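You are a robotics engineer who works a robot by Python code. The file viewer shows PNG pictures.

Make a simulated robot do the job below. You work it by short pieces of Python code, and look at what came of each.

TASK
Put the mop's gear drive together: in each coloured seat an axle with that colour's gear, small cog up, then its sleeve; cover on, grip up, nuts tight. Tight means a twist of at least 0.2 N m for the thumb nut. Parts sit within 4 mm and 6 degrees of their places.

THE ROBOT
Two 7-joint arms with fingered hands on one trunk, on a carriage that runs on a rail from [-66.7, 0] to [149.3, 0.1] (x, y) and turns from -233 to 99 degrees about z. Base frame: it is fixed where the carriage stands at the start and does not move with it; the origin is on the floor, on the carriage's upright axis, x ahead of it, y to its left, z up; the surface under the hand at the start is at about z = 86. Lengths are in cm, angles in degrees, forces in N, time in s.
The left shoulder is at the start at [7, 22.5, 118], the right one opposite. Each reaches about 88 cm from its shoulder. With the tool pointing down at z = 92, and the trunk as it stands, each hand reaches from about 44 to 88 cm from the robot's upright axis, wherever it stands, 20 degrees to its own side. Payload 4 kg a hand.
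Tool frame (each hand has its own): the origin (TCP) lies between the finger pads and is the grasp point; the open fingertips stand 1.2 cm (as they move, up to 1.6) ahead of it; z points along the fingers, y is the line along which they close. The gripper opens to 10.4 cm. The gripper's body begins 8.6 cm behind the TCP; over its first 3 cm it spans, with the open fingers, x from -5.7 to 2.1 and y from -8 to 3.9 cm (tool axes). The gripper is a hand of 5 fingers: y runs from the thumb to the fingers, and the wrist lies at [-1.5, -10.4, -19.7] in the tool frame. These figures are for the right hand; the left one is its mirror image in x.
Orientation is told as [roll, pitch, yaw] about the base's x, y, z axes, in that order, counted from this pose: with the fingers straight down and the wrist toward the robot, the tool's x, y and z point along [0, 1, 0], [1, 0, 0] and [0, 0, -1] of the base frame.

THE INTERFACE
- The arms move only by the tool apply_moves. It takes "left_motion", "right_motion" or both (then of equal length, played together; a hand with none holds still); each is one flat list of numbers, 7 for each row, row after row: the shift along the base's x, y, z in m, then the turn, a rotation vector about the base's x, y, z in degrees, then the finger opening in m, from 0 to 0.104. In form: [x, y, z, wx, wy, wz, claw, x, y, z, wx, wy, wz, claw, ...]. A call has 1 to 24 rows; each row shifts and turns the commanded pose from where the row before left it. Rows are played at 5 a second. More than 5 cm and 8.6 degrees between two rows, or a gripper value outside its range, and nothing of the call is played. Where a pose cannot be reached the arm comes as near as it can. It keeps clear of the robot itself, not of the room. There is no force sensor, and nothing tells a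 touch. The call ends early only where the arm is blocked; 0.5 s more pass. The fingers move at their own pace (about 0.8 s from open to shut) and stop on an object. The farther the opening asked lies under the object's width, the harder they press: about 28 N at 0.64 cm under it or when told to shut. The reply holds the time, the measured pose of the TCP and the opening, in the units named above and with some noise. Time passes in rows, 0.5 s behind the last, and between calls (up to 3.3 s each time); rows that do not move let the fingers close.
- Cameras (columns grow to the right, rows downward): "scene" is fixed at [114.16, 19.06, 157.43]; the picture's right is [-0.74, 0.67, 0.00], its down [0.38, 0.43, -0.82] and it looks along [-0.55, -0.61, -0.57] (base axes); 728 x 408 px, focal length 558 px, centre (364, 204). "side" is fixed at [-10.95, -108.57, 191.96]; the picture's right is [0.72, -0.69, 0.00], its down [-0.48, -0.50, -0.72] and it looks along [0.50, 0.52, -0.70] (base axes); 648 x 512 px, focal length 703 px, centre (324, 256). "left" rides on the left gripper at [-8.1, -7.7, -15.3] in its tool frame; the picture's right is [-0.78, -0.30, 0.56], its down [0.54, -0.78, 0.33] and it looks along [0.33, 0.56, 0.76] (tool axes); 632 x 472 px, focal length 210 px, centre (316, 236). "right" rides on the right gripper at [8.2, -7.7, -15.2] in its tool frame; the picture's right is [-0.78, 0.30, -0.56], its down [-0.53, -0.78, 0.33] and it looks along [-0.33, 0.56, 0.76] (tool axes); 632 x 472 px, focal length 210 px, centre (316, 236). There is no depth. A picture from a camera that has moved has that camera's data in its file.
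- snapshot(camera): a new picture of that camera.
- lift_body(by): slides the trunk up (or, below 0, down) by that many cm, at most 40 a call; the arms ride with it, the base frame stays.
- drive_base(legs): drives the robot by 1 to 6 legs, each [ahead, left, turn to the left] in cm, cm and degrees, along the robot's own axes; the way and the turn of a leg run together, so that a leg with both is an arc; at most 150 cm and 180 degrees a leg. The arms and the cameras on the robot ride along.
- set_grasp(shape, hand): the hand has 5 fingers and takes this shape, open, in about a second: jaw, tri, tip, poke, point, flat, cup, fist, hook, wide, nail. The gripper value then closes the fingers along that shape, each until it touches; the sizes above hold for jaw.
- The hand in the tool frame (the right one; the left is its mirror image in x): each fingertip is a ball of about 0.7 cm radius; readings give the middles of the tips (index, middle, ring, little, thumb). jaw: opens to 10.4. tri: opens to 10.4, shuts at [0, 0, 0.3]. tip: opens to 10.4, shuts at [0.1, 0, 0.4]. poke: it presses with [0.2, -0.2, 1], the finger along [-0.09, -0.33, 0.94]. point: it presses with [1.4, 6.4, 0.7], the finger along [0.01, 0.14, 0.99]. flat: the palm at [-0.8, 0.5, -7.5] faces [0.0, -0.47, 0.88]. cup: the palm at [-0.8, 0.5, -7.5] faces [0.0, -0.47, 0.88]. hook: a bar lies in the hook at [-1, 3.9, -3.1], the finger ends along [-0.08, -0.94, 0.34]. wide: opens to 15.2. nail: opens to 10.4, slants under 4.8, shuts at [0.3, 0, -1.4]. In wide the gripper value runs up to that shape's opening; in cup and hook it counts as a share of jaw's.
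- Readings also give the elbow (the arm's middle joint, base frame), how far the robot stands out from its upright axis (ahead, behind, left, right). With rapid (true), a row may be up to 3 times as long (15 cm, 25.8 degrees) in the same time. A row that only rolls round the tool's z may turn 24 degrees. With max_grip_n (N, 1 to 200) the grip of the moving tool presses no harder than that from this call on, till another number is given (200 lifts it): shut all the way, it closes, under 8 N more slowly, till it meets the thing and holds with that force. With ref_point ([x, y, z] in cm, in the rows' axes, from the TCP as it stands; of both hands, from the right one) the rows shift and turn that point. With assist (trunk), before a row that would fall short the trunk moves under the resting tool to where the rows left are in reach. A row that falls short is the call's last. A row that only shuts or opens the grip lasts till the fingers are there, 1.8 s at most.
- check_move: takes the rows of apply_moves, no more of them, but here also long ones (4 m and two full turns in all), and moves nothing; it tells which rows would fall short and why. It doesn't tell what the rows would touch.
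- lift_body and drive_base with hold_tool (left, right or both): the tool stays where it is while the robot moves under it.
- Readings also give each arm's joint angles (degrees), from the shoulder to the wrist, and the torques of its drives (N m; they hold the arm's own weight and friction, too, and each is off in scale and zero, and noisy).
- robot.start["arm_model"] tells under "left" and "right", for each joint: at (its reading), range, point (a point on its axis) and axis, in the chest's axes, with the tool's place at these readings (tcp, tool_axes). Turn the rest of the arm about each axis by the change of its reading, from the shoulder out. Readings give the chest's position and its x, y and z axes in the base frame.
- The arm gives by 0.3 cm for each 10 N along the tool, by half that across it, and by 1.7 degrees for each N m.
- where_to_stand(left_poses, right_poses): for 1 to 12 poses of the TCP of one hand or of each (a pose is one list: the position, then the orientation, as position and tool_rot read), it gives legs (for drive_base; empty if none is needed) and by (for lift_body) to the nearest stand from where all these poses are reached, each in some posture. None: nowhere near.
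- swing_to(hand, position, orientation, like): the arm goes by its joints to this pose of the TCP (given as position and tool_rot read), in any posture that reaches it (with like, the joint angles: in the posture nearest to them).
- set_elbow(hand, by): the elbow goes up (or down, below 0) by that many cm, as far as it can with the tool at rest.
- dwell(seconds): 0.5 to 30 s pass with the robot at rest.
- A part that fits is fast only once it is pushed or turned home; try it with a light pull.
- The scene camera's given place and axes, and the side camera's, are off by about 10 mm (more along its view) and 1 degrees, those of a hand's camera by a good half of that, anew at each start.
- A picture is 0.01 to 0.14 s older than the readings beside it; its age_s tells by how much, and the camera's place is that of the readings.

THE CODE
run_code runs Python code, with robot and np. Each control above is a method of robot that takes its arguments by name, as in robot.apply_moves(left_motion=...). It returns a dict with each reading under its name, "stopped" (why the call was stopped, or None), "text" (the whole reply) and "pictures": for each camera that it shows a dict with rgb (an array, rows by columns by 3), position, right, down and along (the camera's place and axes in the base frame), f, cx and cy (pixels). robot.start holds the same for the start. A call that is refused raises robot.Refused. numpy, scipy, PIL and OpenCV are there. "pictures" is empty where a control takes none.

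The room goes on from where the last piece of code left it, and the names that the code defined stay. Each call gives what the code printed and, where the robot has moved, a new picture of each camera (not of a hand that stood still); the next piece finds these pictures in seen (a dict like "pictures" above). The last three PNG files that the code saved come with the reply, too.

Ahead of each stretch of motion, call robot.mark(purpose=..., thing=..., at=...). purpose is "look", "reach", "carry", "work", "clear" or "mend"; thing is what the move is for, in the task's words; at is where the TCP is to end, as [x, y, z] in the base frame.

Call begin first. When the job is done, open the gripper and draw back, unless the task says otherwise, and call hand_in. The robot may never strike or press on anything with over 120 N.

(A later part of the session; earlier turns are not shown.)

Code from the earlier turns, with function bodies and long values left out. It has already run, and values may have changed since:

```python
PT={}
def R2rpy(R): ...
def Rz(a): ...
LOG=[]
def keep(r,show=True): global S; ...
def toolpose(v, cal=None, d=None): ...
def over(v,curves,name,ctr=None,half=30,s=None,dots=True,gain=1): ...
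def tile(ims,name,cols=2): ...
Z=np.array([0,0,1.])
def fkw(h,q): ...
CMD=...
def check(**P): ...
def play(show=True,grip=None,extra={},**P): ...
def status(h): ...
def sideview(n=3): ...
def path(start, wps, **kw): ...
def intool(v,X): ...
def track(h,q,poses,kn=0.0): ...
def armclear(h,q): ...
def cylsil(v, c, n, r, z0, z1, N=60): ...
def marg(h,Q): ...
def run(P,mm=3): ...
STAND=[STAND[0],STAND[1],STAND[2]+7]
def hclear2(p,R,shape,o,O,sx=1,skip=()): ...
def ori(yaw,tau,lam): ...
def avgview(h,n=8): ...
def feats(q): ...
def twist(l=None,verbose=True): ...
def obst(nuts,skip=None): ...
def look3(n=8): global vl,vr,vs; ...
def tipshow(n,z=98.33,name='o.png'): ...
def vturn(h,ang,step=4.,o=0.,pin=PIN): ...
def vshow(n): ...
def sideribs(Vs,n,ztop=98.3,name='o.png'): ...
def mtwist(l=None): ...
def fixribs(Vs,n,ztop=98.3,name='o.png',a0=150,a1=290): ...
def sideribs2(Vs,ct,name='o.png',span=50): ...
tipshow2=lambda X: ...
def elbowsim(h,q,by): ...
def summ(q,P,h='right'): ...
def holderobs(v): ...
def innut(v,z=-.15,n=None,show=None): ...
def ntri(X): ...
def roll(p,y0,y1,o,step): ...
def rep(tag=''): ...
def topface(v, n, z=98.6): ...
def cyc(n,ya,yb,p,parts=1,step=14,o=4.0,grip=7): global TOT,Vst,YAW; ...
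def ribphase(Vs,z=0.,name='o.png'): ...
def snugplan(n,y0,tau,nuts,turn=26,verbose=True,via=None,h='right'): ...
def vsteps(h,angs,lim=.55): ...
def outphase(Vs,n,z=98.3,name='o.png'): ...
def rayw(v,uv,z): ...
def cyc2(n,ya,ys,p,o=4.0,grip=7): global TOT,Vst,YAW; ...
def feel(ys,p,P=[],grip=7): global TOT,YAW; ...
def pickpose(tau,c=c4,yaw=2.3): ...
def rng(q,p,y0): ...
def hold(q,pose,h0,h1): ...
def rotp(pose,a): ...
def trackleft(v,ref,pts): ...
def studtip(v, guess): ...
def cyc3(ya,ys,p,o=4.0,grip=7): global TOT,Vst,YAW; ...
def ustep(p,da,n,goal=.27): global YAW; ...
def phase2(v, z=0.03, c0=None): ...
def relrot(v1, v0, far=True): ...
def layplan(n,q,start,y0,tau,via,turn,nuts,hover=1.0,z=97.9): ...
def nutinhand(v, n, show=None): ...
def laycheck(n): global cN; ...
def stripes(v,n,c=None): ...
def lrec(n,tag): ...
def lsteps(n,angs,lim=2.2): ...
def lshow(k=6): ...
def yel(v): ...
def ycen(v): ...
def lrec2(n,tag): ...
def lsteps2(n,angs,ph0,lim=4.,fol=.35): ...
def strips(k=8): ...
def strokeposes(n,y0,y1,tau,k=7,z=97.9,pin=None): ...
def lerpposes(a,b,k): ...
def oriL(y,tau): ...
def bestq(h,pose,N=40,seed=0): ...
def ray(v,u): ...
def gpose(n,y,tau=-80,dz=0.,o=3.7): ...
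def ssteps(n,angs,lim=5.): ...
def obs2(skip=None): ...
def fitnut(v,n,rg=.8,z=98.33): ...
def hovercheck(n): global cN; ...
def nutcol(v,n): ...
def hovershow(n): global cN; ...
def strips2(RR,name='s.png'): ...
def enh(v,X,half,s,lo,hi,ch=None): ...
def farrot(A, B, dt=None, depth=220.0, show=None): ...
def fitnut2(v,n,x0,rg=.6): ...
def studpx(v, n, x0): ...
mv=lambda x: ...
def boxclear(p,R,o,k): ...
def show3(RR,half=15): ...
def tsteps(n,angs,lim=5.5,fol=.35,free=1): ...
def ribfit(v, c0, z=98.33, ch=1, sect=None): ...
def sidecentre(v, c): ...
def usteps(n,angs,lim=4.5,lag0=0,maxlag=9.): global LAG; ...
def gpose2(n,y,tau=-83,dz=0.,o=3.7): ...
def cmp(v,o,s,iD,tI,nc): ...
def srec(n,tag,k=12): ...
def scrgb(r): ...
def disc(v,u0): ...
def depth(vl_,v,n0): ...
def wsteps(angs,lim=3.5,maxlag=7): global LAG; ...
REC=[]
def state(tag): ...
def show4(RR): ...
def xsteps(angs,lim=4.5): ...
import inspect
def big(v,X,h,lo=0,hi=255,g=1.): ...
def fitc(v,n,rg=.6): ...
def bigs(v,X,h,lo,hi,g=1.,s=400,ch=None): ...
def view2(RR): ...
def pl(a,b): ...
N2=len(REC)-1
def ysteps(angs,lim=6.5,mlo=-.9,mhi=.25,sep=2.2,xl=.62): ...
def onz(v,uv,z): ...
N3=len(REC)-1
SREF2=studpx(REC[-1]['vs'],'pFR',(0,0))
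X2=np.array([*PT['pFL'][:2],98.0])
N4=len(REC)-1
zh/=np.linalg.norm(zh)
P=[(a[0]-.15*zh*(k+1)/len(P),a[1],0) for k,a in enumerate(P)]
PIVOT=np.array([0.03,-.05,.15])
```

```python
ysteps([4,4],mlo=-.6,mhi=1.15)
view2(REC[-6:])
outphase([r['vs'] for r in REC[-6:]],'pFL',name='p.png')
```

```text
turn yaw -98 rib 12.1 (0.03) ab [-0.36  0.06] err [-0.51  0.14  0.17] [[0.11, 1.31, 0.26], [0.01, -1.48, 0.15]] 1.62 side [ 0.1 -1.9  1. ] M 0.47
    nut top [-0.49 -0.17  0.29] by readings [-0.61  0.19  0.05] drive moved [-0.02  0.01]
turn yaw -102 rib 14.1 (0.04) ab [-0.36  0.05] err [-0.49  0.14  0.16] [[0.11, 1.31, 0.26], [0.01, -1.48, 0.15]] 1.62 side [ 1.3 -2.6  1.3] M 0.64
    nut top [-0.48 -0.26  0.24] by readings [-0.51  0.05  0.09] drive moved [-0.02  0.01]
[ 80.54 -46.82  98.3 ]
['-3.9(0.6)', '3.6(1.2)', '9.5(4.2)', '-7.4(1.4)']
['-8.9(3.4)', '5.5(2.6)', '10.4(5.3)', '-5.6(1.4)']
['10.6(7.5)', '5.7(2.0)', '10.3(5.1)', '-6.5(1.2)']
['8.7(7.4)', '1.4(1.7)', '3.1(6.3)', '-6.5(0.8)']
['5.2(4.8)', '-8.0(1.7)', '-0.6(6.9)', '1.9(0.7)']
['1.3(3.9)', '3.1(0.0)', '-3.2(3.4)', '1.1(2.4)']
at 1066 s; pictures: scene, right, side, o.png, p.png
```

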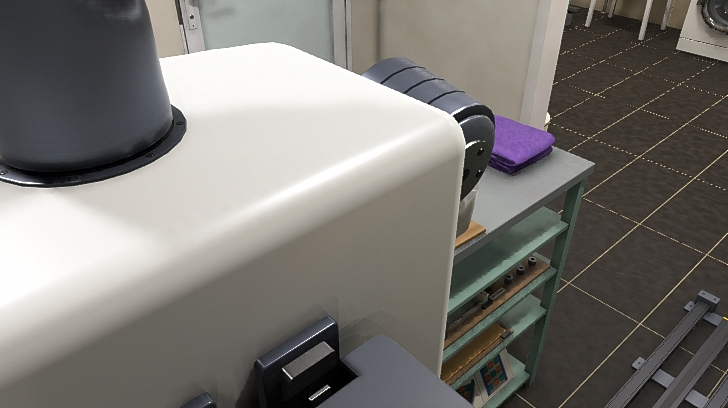

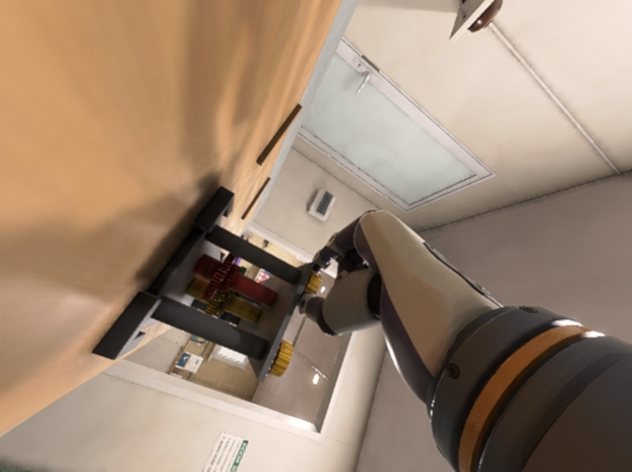

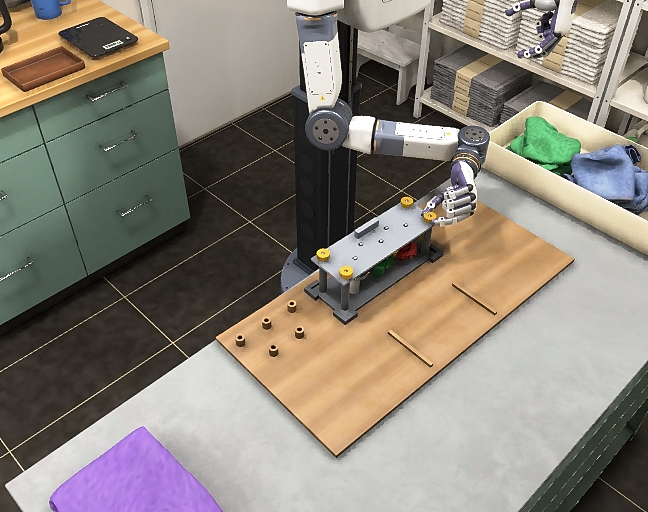

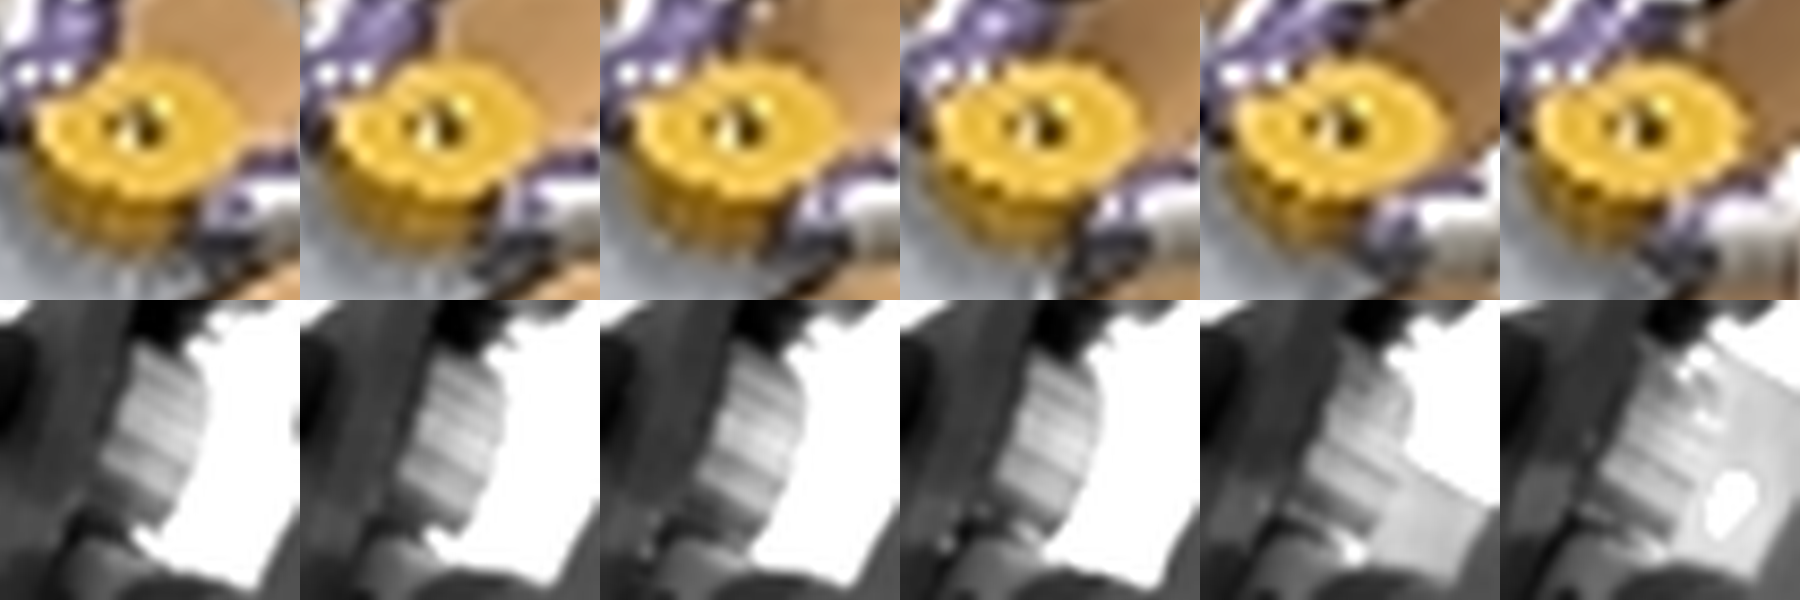

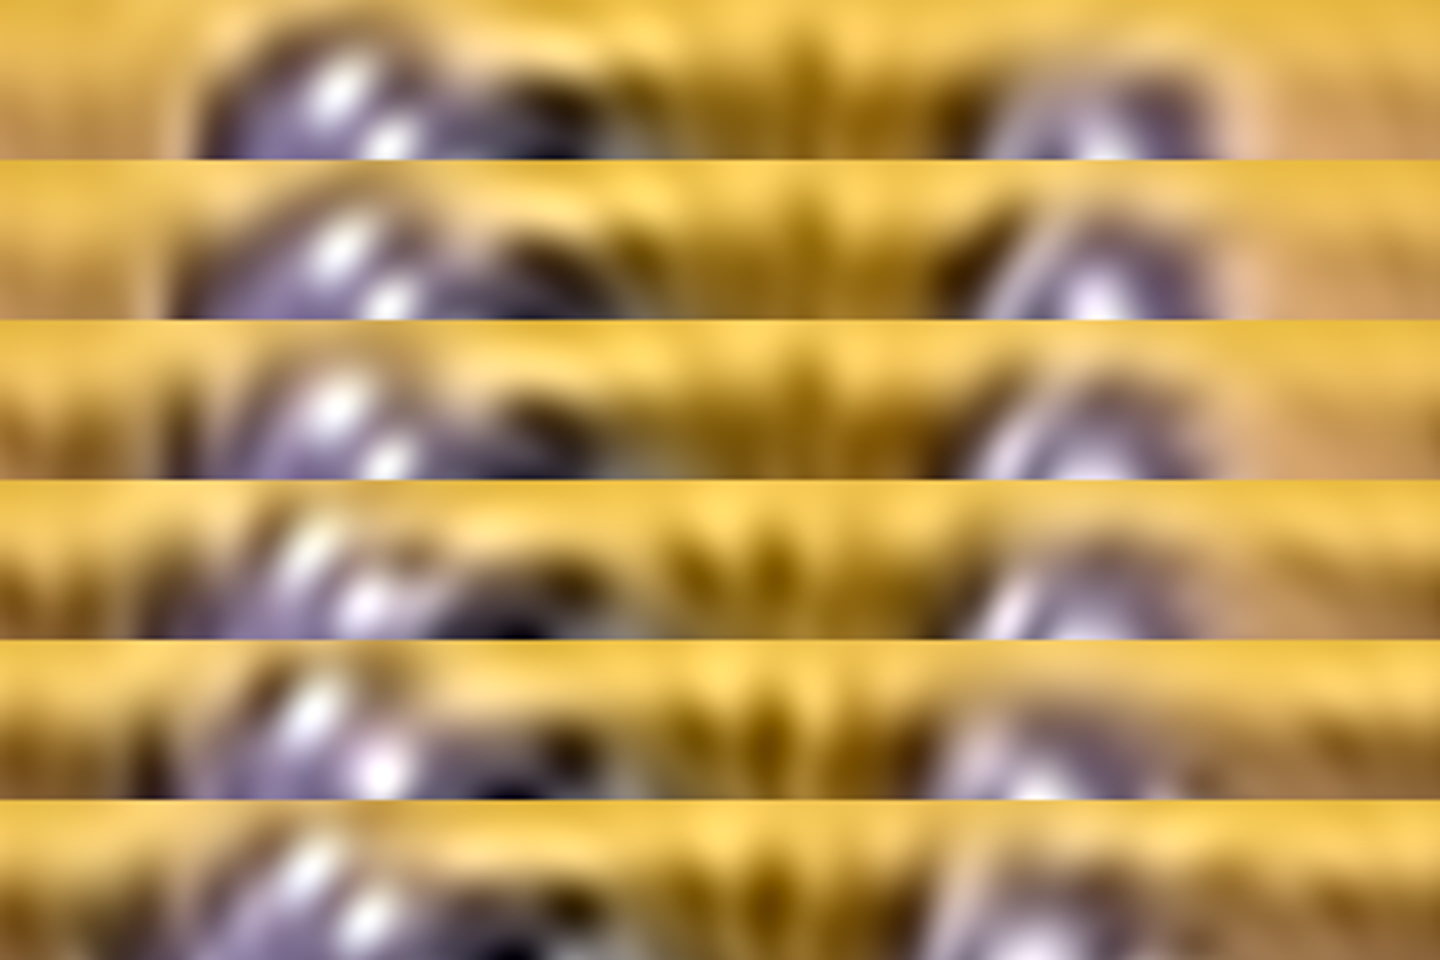

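```python
def zsteps(n,a=4,**kw):
    lag=0
    for k in range(n):
        ph0=REC[-1]['ph']
        if not ysteps([a],**kw): return
        d=(REC[-1]['ph']-ph0-a+11.25)%22.5-11.25;lag=min(0,lag+d+.7)
        if lag<-4: print('ribs lag',round(lag,1));return
zsteps(4,mlo=-.6,mhi=1.15)
view2(REC[-6:])
outphase([r['vs'] for r in REC[-6:]],'pFL',name='p.png')
```

```text
turn yaw -106 rib 21.5 (0.00) ab [ 1.09 -0.66] err [ 0.21 -0.22  0.14] [[0.2, 1.16, 0.25], [0.09, -1.19, 0.2]] 1.63 side [ 0.9 -8.   4.1] M 2.00
    nut top [-0.43  0.    1.11] by readings [-0.61  0.25  0.91] drive moved [-1.04  0.05]
stop
[ 80.54 -46.79  98.3 ]
['-9.6(3.6)', '6.7(2.1)', '-11.1(5.4)', '-5.3(1.6)']
['9.9(7.7)', '7.2(1.8)', '-11.2(5.3)', '-6.2(1.3)']
['7.9(7.4)', '1.6(2.2)', '3.9(6.6)', '-6.7(0.9)']
['4.3(4.9)', '-8.4(1.4)', '0.6(6.9)', '1.1(0.8)']
['0.3(4.1)', '1.3(0.5)', '-1.8(3.2)', '0.7(2.7)']
['-4.3(9.2)', '-10.4(3.3)', '-2.1(1.5)', '11.1(1.4)']
at 1069 s; pictures: scene, right, side, o.png, p.png
```

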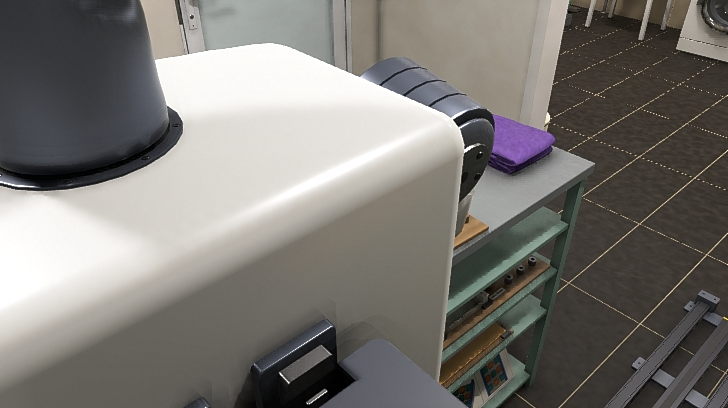

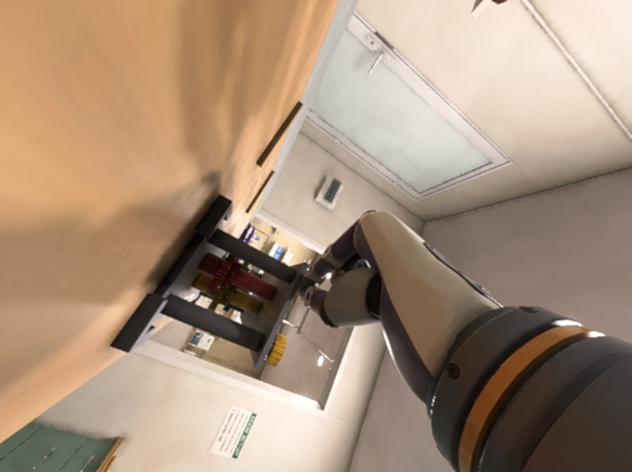

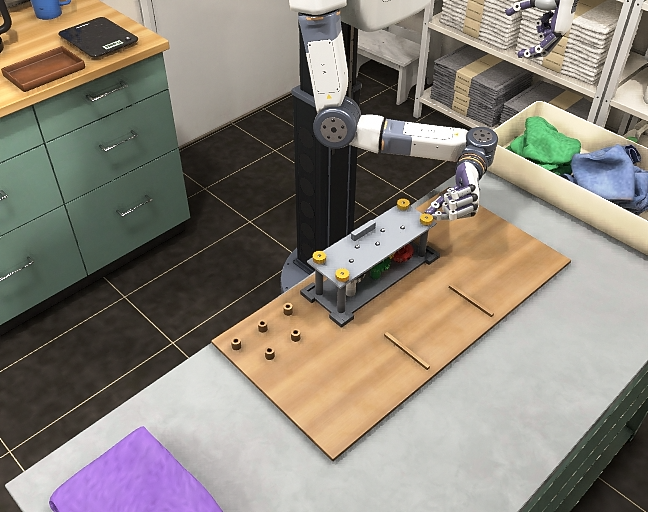

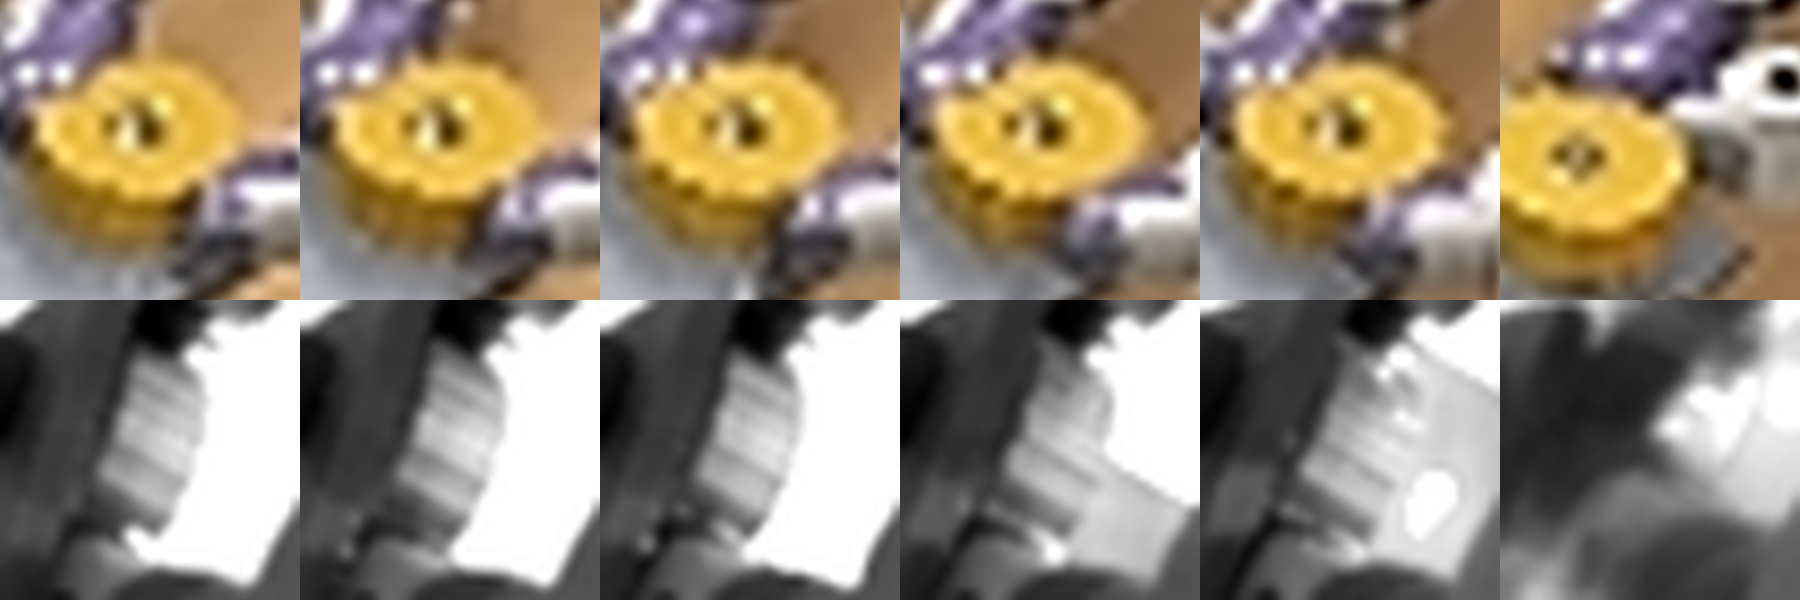

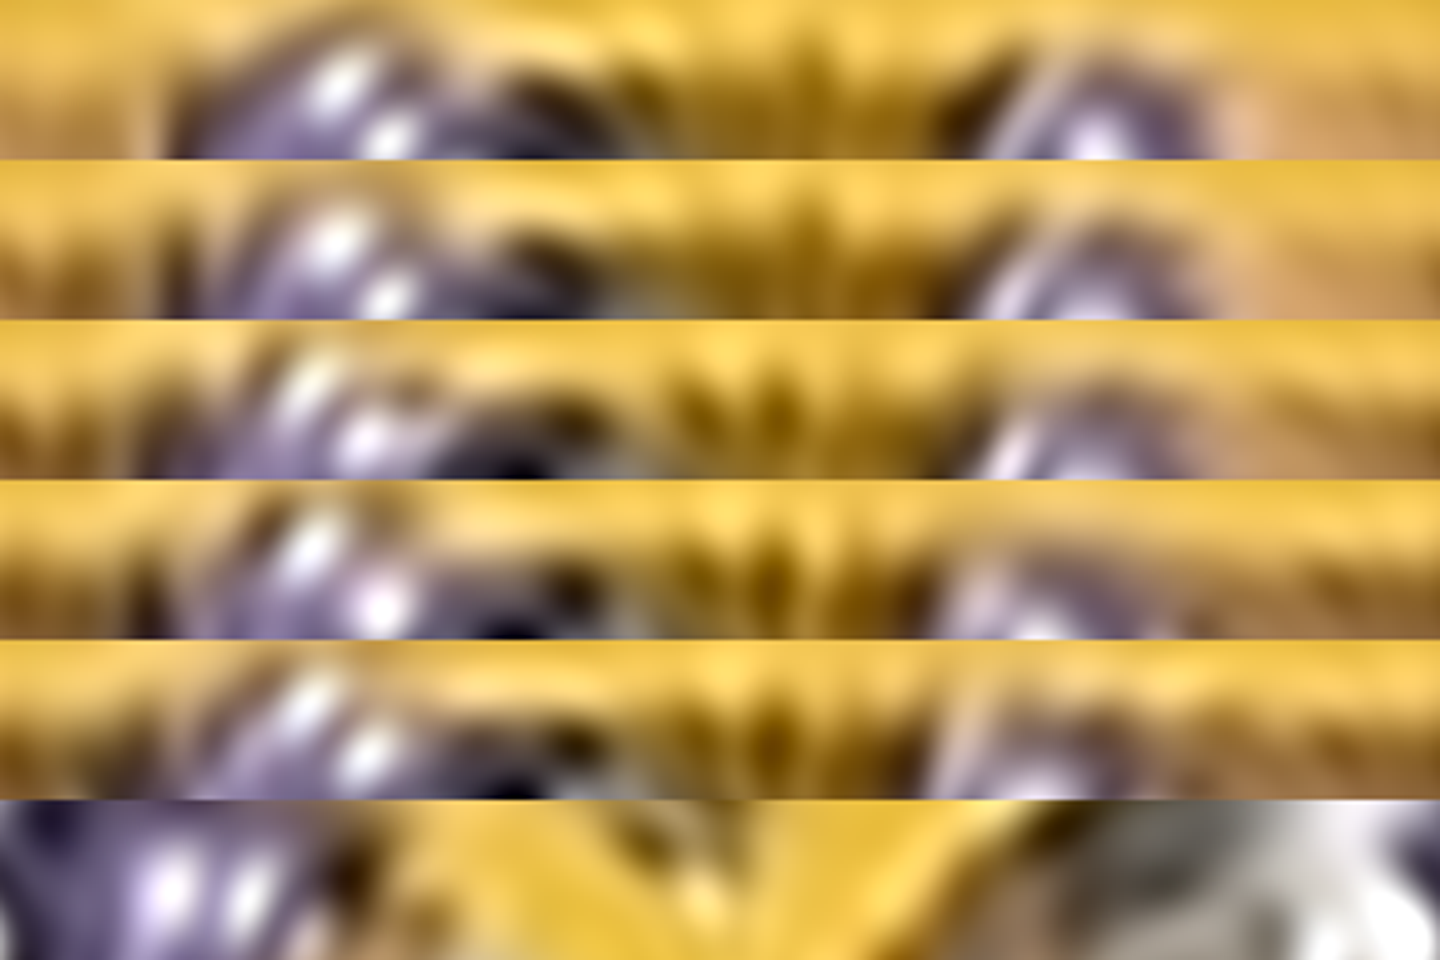

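```python
robot.mark(purpose="clear",thing="thumb nut",at=[81.3,-48.8,111])
p,R=CMD['right'][0].copy(),CMD['right'][1].copy()
play(right=[(p,R,3.3)],show=False)
status('right')
T=np.array(S['right_fingertips'])[[0,4]]
VS90=sideview(24);VR90=avgview('right',12)
for n in PT:
    if n in('pFL','pNL','pFR','pNR'): print(n,np.round(PT[n],2))
d=studpx(VS90,'pFR',(-1,0))-SREF2;print('moved',d)
tile([bigs(VS90,X2+[d[0],d[1],0],12,0,255),bigs(VR90,X2+[d[0],d[1],0],24,0,200)],'o.png',cols=2)
```

```text
t 1070.5 right pos [ 80.79 -46.75  97.81] err [-0.43  0.27  0.03] rot [-83.3, 0.1, -106.1] rerr [ 0.18  0.26 -0.1 ] open 3.42 
  tips [[-0.07, 2.36, 0.38], [-0.88, -0.4, -4.76], [-2.46, -0.76, -5.43], [-3.59, -0.8, -6.14], [-0.06, -2.38, 0.29]] 
  q [11.5, 4.3, -34.8, 82.3, -74.2, -102.6, 5.8] tau [11.37, -2.84, -0.23, 5.9, -0.7, -0.04, 0.14]
pFL [ 80.62 -46.94  98.5 ]
pFR [ 56.92 -46.    98.5 ]
pNL [ 80.79 -40.6   98.5 ]
pNR [ 57.22 -39.61  98.5 ]
moved [-1.02  0.03]
at 1071 s; pictures: scene, right, side, o.png
```

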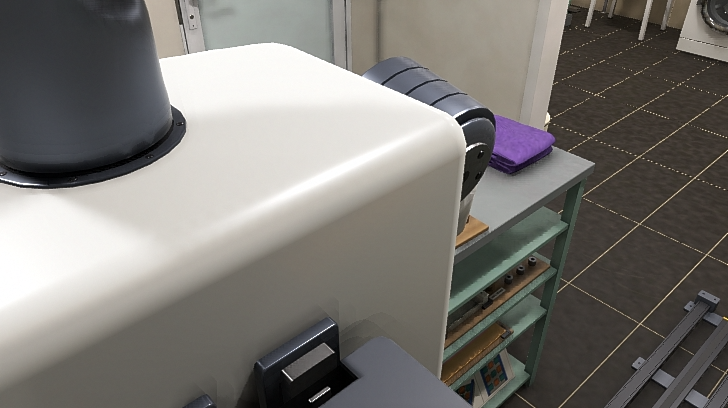

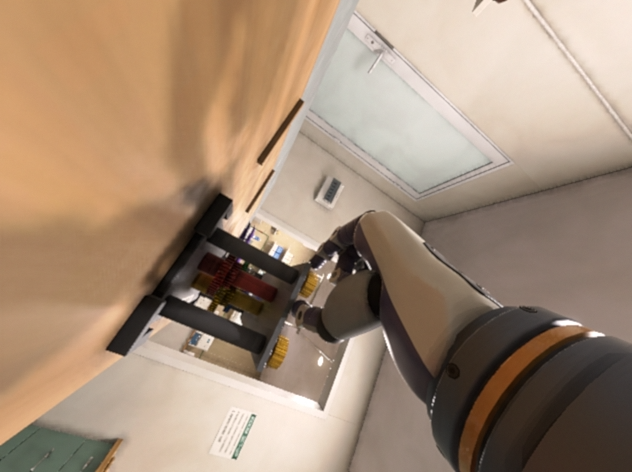

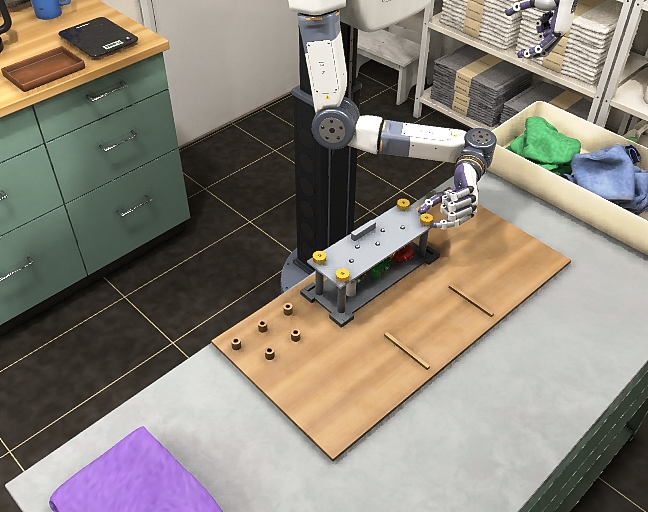

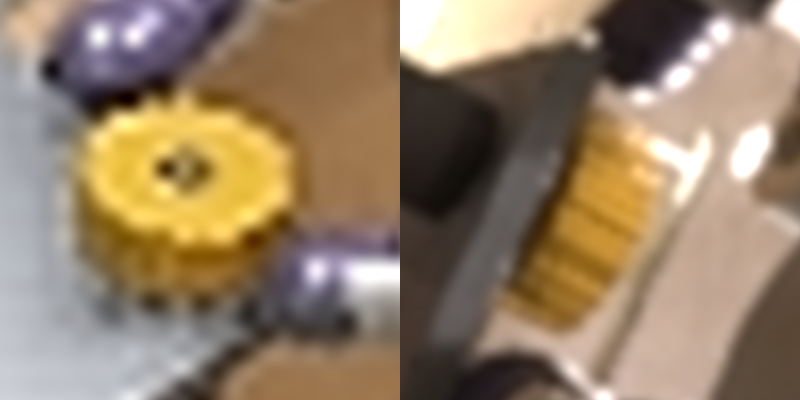

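```python
OLD={n:np.array(PT[n],float).copy() for n in('pFL','pNL','pFR','pNR')}
for n in OLD: PT[n]=OLD[n]+[d[0],d[1],0]
X2=np.array([*PT['pFL'][:2],98.0])
VR90['tp'],VR90['tR']=toolpose(VR90)
outphase([VS90],'pFL',name='p.png')
c=fitc(VS90,'pFL',.3);print('side',c,np.round(stripes(VS90,'pFL',c)[:2],3))
c=nutcol(VR90,'pFL');ph,am,I,_=stripes(VR90,'pFL',c);print('hand',c.round(2),round(ph,1),round(am,3))
out=[I]
for n in OLD: PT[n]=OLD[n].copy()
for k in (N2,N3,N4,N4+1,len(REC)-3,len(REC)-2):
    r=REC[k];c=nutcol(r['v'],'pFL');ph,am,I,_=stripes(r['v'],'pFL',c);cs=fitc(r['vs'],'pFL',.25)
    print(k,'yaw',round(r['yaw']),'hand',round(ph,1),round(am,3),'side',cs[:2].round(2),np.round(stripes(r['vs'],'pFL',cs)[:2],3));out.append(I)
for n in OLD: PT[n]=OLD[n]+[d[0],d[1],0]
strips2([dict(I=I) for I in out])
```

```text
[ 79.63 -46.67  98.3 ]
['-5.9(9.2)', '-6.7(2.3)', '-8.4(7.1)', '-5.7(2.2)']
side [ 79.6  -46.68  98.33] [13.53  0.01]
hand [ 79.51 -46.6   98.19] 10.6 0.036
20 yaw -85 hand 17.8 0.018 side [ 80.61 -46.77] [9.53 0.01]
33 yaw -85 hand 16.9 0.017 side [ 80.49 -46.83] [12.81  0.02]
38 yaw -85 hand 14.8 0.004 side [ 80.51 -46.81] [22.21  0.03]
39 yaw -85 hand 13.6 0.056 side [ 80.51 -46.83] [15.08  0.02]
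43 yaw -98 hand 8.1 0.055 side [ 80.55 -46.77] [1.87 0.04]
44 yaw -102 hand 12.6 0.037 side [ 80.53 -46.79] [4.1  0.04]
at 1071 s; pictures: p.png, s.png
```

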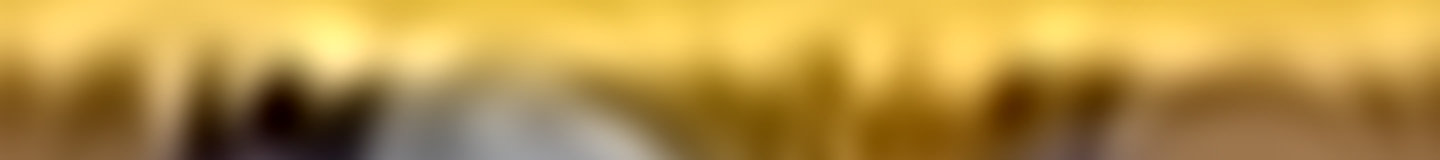

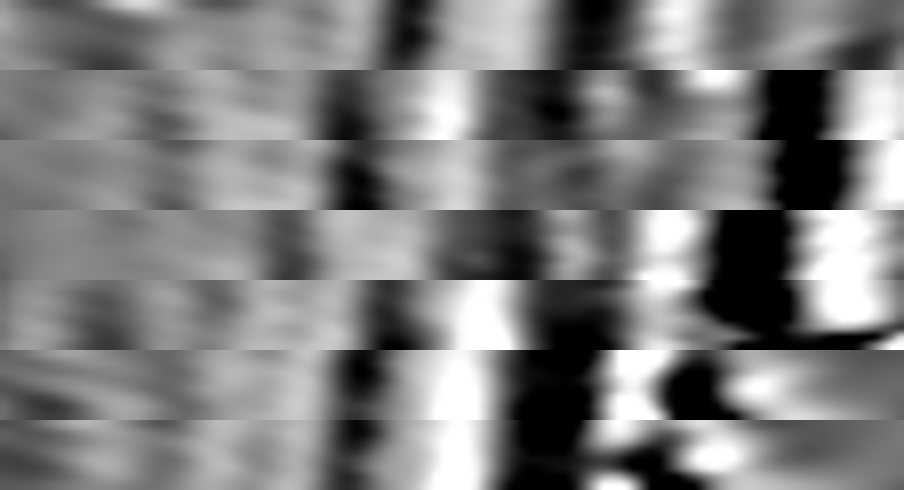

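```python
print([k for k in LOG[-1].keys()])
ck=[k for k in LOG[-1].keys() if 'chest' in k];
for i in (372,377,378,390,391,412,419,425,426,436,437,447,454,len(LOG)-1):
    L=LOG[i];c=L.get('cmd',{}).get('right');print(i,L['right_position'],L['right_tool_rot'],L['right_joint angles'],L[ck[0]],None if c is None else np.round(c[0],2))
print({n:fitc(VS90,n,.6)[:2].round(2).tolist() for n in OLD})
```

```text
['stopped', 'text', 'time_s', 'left_position', 'left_tool_rot', 'left_opening', 'left_shape', 'left_fingertips', 'left_joint angles', 'left_joint torques', 'left_elbow', 'right_position', 'right_tool_rot', 'right_opening', 'right_shape', 'right_fingertips', 'right_joint angles', 'right_joint torques', 'right_elbow', "right joints allow a turn about the tool's z of", 'trunk travel left (down, up)', 'robot x, y, heading', 'stands out', 'chest position', 'chest axes', 'cmd']
372 [78.17, -39.88, 99.06] [-79.3, -0.1, 7.8] [55.0, 34.7, -125.3, 118.3, -62.0, -61.8, 30.9] [78.46, 0.1, 136.83] [ 78.11 -39.79  98.6 ]
377 [78.57, -40.57, 97.9] [-79.6, -0.4, 8.0] [51.5, 35.0, -121.6, 115.3, -64.0, -58.4, 31.3] [78.33, 0.01, 136.96] [ 78.41 -40.4   97.56]
378 [78.24, -40.59, 98.04] [-79.7, -0.4, 8.0] [51.6, 35.5, -121.5, 115.5, -64.3, -58.3, 31.6] [78.32, -0.02, 136.96] [ 78.29 -40.38  97.66]
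390 [78.2, -40.65, 98.15] [-79.6, -0.5, -61.8] [17.0, -1.0, -81.6, 87.3, -65.3, -105.8, 8.1] [78.32, 0.08, 136.83] [ 78.53 -40.64  97.66]
391 [78.55, -40.67, 97.97] [-79.5, -0.4, -61.8] [16.9, -1.5, -81.6, 86.8, -65.3, -105.8, 8.3] [78.5, 0.04, 136.96] [ 78.53 -40.64  97.66]
412 [54.65, -40.46, 97.87] [-79.9, -0.1, 75.8] [42.1, 42.7, -79.9, 84.1, -31.3, 65.8, -18.4] [58.16, -0.09, 136.87] [ 54.63 -40.43  97.88]
419 [56.15, -40.33, 99.23] [-79.8, 0.1, 8.1] [50.8, 40.5, -119.7, 119.0, -65.9, -55.8, 30.3] [58.27, -0.05, 136.87] [ 56.05 -40.32  99.29]
425 [55.83, -40.14, 97.82] [-83.0, 0.1, -10.0] [40.3, 31.0, -114.8, 113.8, -61.9, -76.3, 21.5] [58.22, 0.0, 136.84] [ 55.81 -40.07  97.87]
426 [55.87, -40.31, 97.79] [-83.0, 0.1, -10.0] [40.4, 31.0, -114.6, 113.6, -61.9, -76.1, 21.7] [58.21, -0.07, 136.98] [ 55.8  -40.14  97.87]
436 [55.5, -40.23, 97.89] [-82.5, -0.4, -57.2] [14.3, 5.0, -81.6, 92.4, -69.3, -101.2, 6.3] [58.12, -0.1, 136.82] [ 55.72 -40.2   97.87]
437 [55.87, -40.19, 97.93] [-82.7, -0.2, -57.0] [14.2, 4.8, -81.8, 92.2, -69.5, -101.3, 6.1] [58.09, 0.03, 137.01] [ 55.72 -40.2   97.87]
447 [57.26, -45.83, 97.98] [-82.8, 0.3, 99.6] [53.0, 16.5, -80.5, 42.1, -37.7, 103.3, -25.4] [58.23, 0.02, 136.74] [ 57.89 -45.43  97.72]
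454 [57.4, -46.05, 97.91] [-82.7, 0.1, 71.8] [41.0, 34.5, -73.0, 73.5, -32.7, 68.1, -17.9] [58.23, 0.01, 136.74] [ 57.86 -45.53  97.72]
515 [80.79, -46.75, 97.81] [-83.3, 0.1, -106.1] [11.5, 4.3, -34.8, 82.3, -74.2, -102.6, 5.8] [108.67, 0.02, 136.88] [ 81.22 -47.02  97.78]
{'pFL': [79.6, -46.68], 'pNL': [79.79, -40.27], 'pFR': [55.96, -45.88], 'pNR': [56.2, -39.42]}
at 1071 s; pictures: none, as the robot has not moved
```

```python
print(STAND)
NEW={'pFL':(79.6,-46.68),'pNL':(79.79,-40.27),'pFR':(55.96,-45.88),'pNR':(56.2,-39.42)}
ST0=list(STAND)
def trial(sx,n,y0,y1,q0):
    STAND[0]=sx;c=np.array([NEW[n][0],NEW[n][1]-.1,97.8])
    P=[(c,ori(y0,-83,0),0)]*4+[(c,ori(y,-83,0),0) for y in np.linspace(y0,y1,9)]
    Q=track('right',q0,P,kn=.05);x=fkw('right',Q[-1])[0];x0=fkw('right',Q[3])[0]
    return Q[3].round().tolist(),Q[-1].round().tolist(),round(marg('right',Q[3:]),1),round(float(np.linalg.norm(x-c)+np.linalg.norm(x0-c)),2),round(min(armclear('right',q)[0] for q in Q[3:]),1)
for sx in (62,66,70,74):
    print(sx,'n4',trial(sx,'pNL',8,-30,[51,35,-121,115,-64,-58,31]))
    print(sx,'n3',trial(sx,'pNR',-15,-55,[40,31,-114,113,-62,-76,21]))
STAND[0]=ST0[0]
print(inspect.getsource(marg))
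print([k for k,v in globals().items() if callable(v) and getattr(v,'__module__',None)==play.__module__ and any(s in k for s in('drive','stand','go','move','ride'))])
```

```text
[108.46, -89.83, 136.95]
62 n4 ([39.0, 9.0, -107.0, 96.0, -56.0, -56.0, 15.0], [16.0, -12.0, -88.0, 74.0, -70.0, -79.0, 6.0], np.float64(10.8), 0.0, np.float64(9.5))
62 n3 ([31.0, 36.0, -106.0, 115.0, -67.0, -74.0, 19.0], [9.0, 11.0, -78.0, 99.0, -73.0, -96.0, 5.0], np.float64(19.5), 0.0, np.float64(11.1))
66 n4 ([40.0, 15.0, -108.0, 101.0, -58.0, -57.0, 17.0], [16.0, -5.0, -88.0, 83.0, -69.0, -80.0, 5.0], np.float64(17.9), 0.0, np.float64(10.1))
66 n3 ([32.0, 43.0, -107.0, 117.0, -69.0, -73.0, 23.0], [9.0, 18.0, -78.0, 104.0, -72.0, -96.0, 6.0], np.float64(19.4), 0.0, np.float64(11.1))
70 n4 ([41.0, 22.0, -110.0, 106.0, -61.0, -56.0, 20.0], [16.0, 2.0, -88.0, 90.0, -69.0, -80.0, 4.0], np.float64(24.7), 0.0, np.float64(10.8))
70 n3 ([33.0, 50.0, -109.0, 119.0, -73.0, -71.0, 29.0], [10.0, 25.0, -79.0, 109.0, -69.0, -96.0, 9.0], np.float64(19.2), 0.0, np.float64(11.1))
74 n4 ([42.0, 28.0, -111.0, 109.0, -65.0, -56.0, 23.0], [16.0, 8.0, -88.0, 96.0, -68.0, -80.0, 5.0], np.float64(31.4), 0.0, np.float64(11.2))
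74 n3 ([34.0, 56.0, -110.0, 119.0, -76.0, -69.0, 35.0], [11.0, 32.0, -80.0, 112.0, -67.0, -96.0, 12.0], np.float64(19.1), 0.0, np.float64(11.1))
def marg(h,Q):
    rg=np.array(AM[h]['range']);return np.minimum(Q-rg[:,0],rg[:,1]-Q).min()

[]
at 1071 s; pictures: none, as the robot has not moved
```

```python
robot.mark(purpose="reach",thing="thumb nut",at=[56.2,-39.5,101])
p,R=CMD['right'][0].copy(),CMD['right'][1].copy()
W=[(p+np.array([0,0,4.0]),R,None),(np.array([84.,-48.,113.]),ori(-75,-83,0),None)]
P=path(CMD['right'],W,vmax=3.0,wmax=6,acc=1.0,rnd=1.5)
if run(P):
    OFF=np.array(S['right_position'])-CMD['right'][0];x0=S['robot x, y, heading'][0];print(S['robot x, y, heading'],OFF)
    r=keep(robot.drive_base(legs=[[0,68-x0,0]]),False)
    print(r['stopped'],S['robot x, y, heading'],S['chest position'],S['right_position'],S['right_tool_rot'],S['left_position'])
```

```text
10 [  8.  16. -41. 122. -64. -90. -22.] marg 10.9 j2 16 clear 8.8 every row is in reach
t 1072.9 right pos [ 83.35 -47.81 113.12] err [-0.65  0.19  0.12] rot [-83.1, 0.1, -75.1] rerr [ 0.07  0.12 -0.1 ] open 3.41 
  tips [[-0.07, 2.36, 0.38], [-0.88, -0.4, -4.76], [-2.46, -0.76, -5.43], [-3.59, -0.8, -6.14], [-0.06, -2.38, 0.29]] 
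  q [8.0, 17.1, -40.7, 122.7, -63.7, -90.3, -22.2] tau [8.8, 0.69, 1.33, 5.79, -0.56, 0.49, 0.17]
[108.5, 0.06, -89.8] [-0.65  0.19  0.12]
None [68.71, 0.16, -89.6] [68.33, 0.28, 136.92] [43.33, -47.88, 113.08] [-82.9, 0.0, -75.1] [72.52, -39.83, 124.63]
at 1075 s; pictures: scene, right, left, side
```

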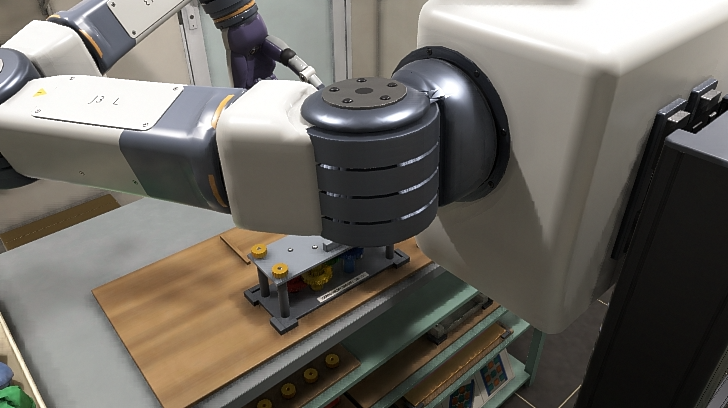

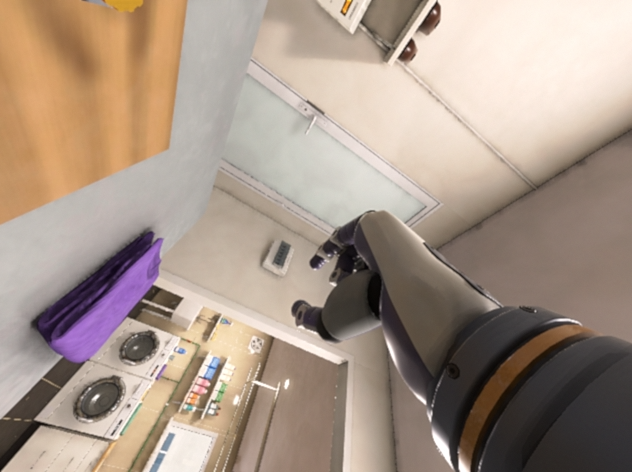

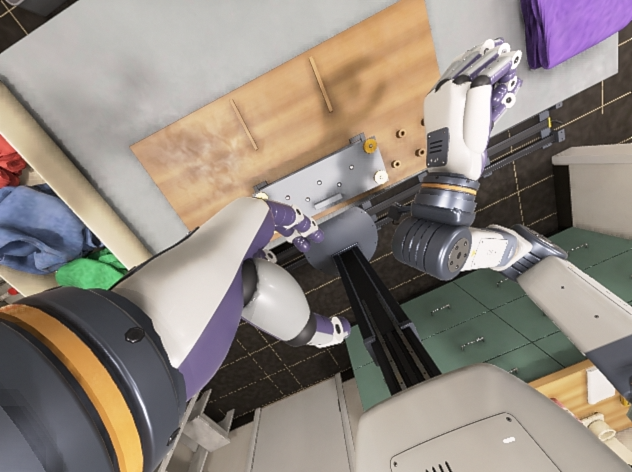

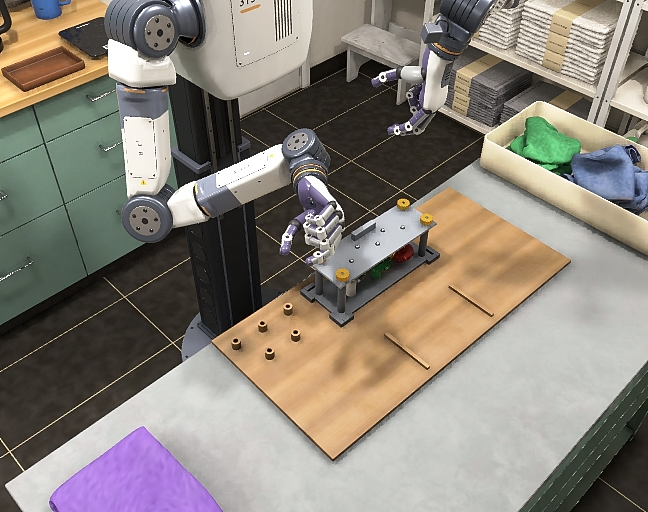

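```python
STAND[0]=S['chest position'][0];STAND[1]=S['robot x, y, heading'][2];STAND[2]=S['chest position'][2]
CMD['right']=[np.array(S['right_position']),Rz(.1)@CMD['right'][1],CMD['right'][2]]
for n in NEW: PT[n]=np.array([NEW[n][0],NEW[n][1]-.12,98.5])
R3=ori(-12,-83,0);p3=np.array([*PT['pNR'][:2],100.3])
W=[(p3+[0,0,6.],R3,None),(p3,R3,None)]
P=path(CMD['right'],W,vmax=3.2,wmax=7,acc=1.0,rnd=3)
print(len(P),check(right=P))
Q=track('right',S['right_joint angles'],P,kn=.05);print(Q[-1].round(),marg('right',Q),min(armclear('right',q)[0] for q in Q))
O=obst(['pFL','pNL','pFR','pNR'])
for a in P[::2]+[P[-1]]: print(a[0].round(1),round(R2rpy(a[1])[2]),hclear2(a[0],a[1],'tip',3.3,O),(a[0]+a[1]@np.array([8.2,-7.7,-15.2])).round(1))
```

```text
14 every row is in reach
right fingertips at the last pose, as now bent (base frame): [[58.9, -40.4, 100.2], [57.2, -35.0, 101.7], [56.9, -34.3, 103.3], [57.0, -33.8, 104.5], [54.2, -39.3, 100.2]]
[-10.  46. -55. 123. -80. -38.  15.] 8.580665014160672 11.617482654216115
[ 43.6 -47.7 112.9] -73 (6.02, 'pNRn', [8.2, -7.7, -15.2]) [ 56.9 -35.7 106.6]
[ 45.6 -46.4 111.9] -64 (6.64, 'pNRn', [8.2, -7.7, -15.2]) [ 56.6 -32.5 105.6]
[ 48.4 -44.6 110.4] -50 (8.77, 'pNRn', [8.2, -7.7, -15.2]) [ 55.8 -28.4 104.1]
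[ 51.2 -42.8 108.9] -37 (9.42, 'pNRs', [0.7, 3.2, -5.2]) [ 54.6 -25.3 102.7]
[ 54.  -41.  107.5] -23 (8.05, 'pNRn', [0.5, 3.7, -3.3]) [ 53.1 -23.2 101.2]
[ 56.1 -39.6 104.8] -12 (5.67, 'pNRn', [0.1, 2.5, 0.1]) [ 51.9 -22.3  98.5]
[ 56.2 -39.5 100.9] -12 (1.93, 'pNRn', [0.1, 2.5, 0.1]) [ 52.  -22.2  94.6]
[ 56.2 -39.5 100.3] -12 (1.42, 'pNRn', [0.0, 2.4, 0.4]) [ 52.  -22.2  94. ]
at 1075 s; pictures: scene, side
```

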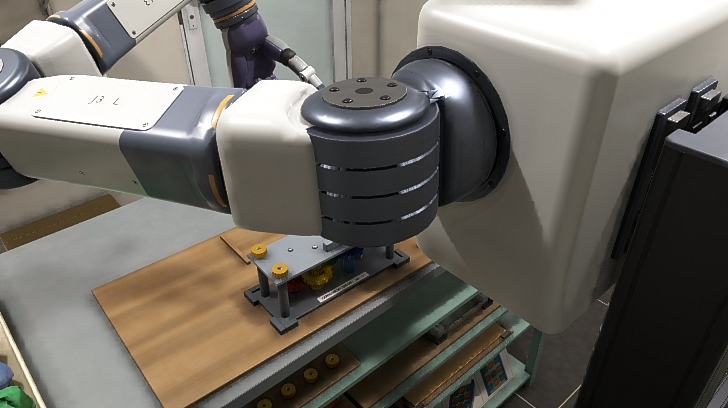

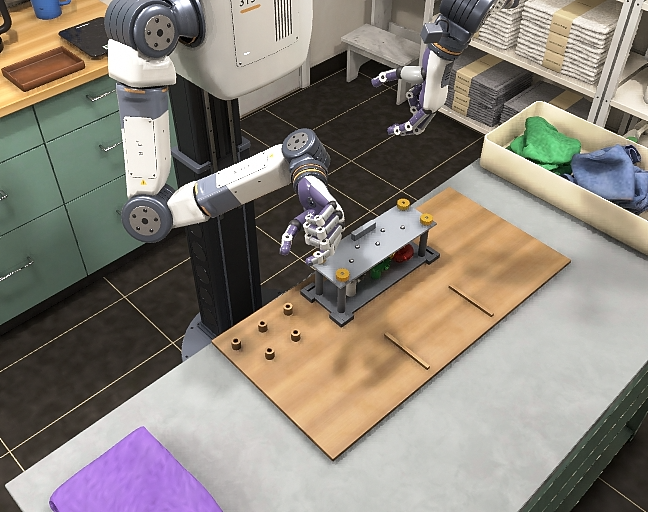

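```python
def nutcol2(v,n,c=None,rg0=.6):
    old=PT[n].copy()
    if c is not None: PT[n]=np.array([c[0],c[1],98.5])
    try: return nutcol(v,n)
    finally: PT[n]=old
NUT='pNR';REFN='pFL'
def state(tag):
    v=avgview('right',10);v['tp'],v['tR']=toolpose(v);vs=sideview(16);m,f=twist(None,False);T=np.array(S['right_fingertips'])[[0,4]]
    c=nutcol(v,NUT);ph,am,I,_=stripes(v,NUT,c)
    r=dict(v=v,vs=vs,ph=ph,I=I,f=f,yaw=R2rpy(CMD['right'][1])[2],top=intool(v,c),M=mtwist(),mv=fitc(vs,REFN,.48)[:2]-SREF2);REC.append(r)
    print(tag,'yaw %.0f'%r['yaw'],'rib %.1f (%.3f)'%(ph,am),'err',(np.array(S['right_position'])-CMD['right'][0]).round(2),T.tolist(),'side',f.round(1),'M %.2f'%r['M'])
    print('    nut top',r['top'].round(2),'by readings',intool(v,[*PT[NUT][:2],98.33]).round(2),'drive moved',r['mv'].round(2));return f
SREF2=fitc(VS90,REFN,.48)[:2]
robot.mark(purpose="reach",thing="thumb nut",at=[56.2,-39.5,99.7])
p3=np.array([*PT['pNR'][:2],99.7])
W=[(p3+[0,0,6.],R3,None),(p3,R3,None)]
P=path(CMD['right'],W,vmax=3.2,wmax=7,acc=1.0,rnd=3)
if run(P):
    state('above');X2=np.array([*PT[NUT][:2],98.0]);r=REC[-1]
    c=r['v']['tp']+r['v']['tR']@r['top'];X,U,near=cylsil(r['v'],c,Z,1.25,0,-1.2,N=40)
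    tile([over(r['v'],[X],None,half=30,s=8,gain=1.6),bigs(r['vs'],X2,20,0,255,s=480)],'o.png',cols=2)
```

```text
14 [ -7.  47. -59. 122. -81. -41.  17.] marg 9.3 j2 50 clear 11.4 every row is in reach
t 1078.4 right pos [ 56.66 -39.46  99.66] err [ 0.46  0.08 -0.04] rot [-83.4, 0.0, -12.2] rerr [-0.39  0.08 -0.2 ] open 3.41 
  tips [[-0.07, 2.36, 0.38], [-0.88, -0.4, -4.76], [-2.46, -0.76, -5.43], [-3.59, -0.8, -6.14], [-0.06, -2.38, 0.29]] 
  q [-7.9, 46.5, -58.5, 121.9, -81.6, -40.2, 17.5] tau [3.31, 5.62, 1.15, 6.84, -0.23, -0.22, 0.13]
above yaw -12 rib 16.3 (0.073) err [ 0.46  0.08 -0.04] [[-0.07, 2.36, 0.38], [-0.06, -2.38, 0.29]] side [ 0.6 -0.1  0. ] M 0.02
    nut top [ 1.33 -0.44  0.46] by readings [ 1.28 -0.28  0.37] drive moved [-0.04 -0.02]
at 1078 s; pictures: scene, right, left, side, o.png
```

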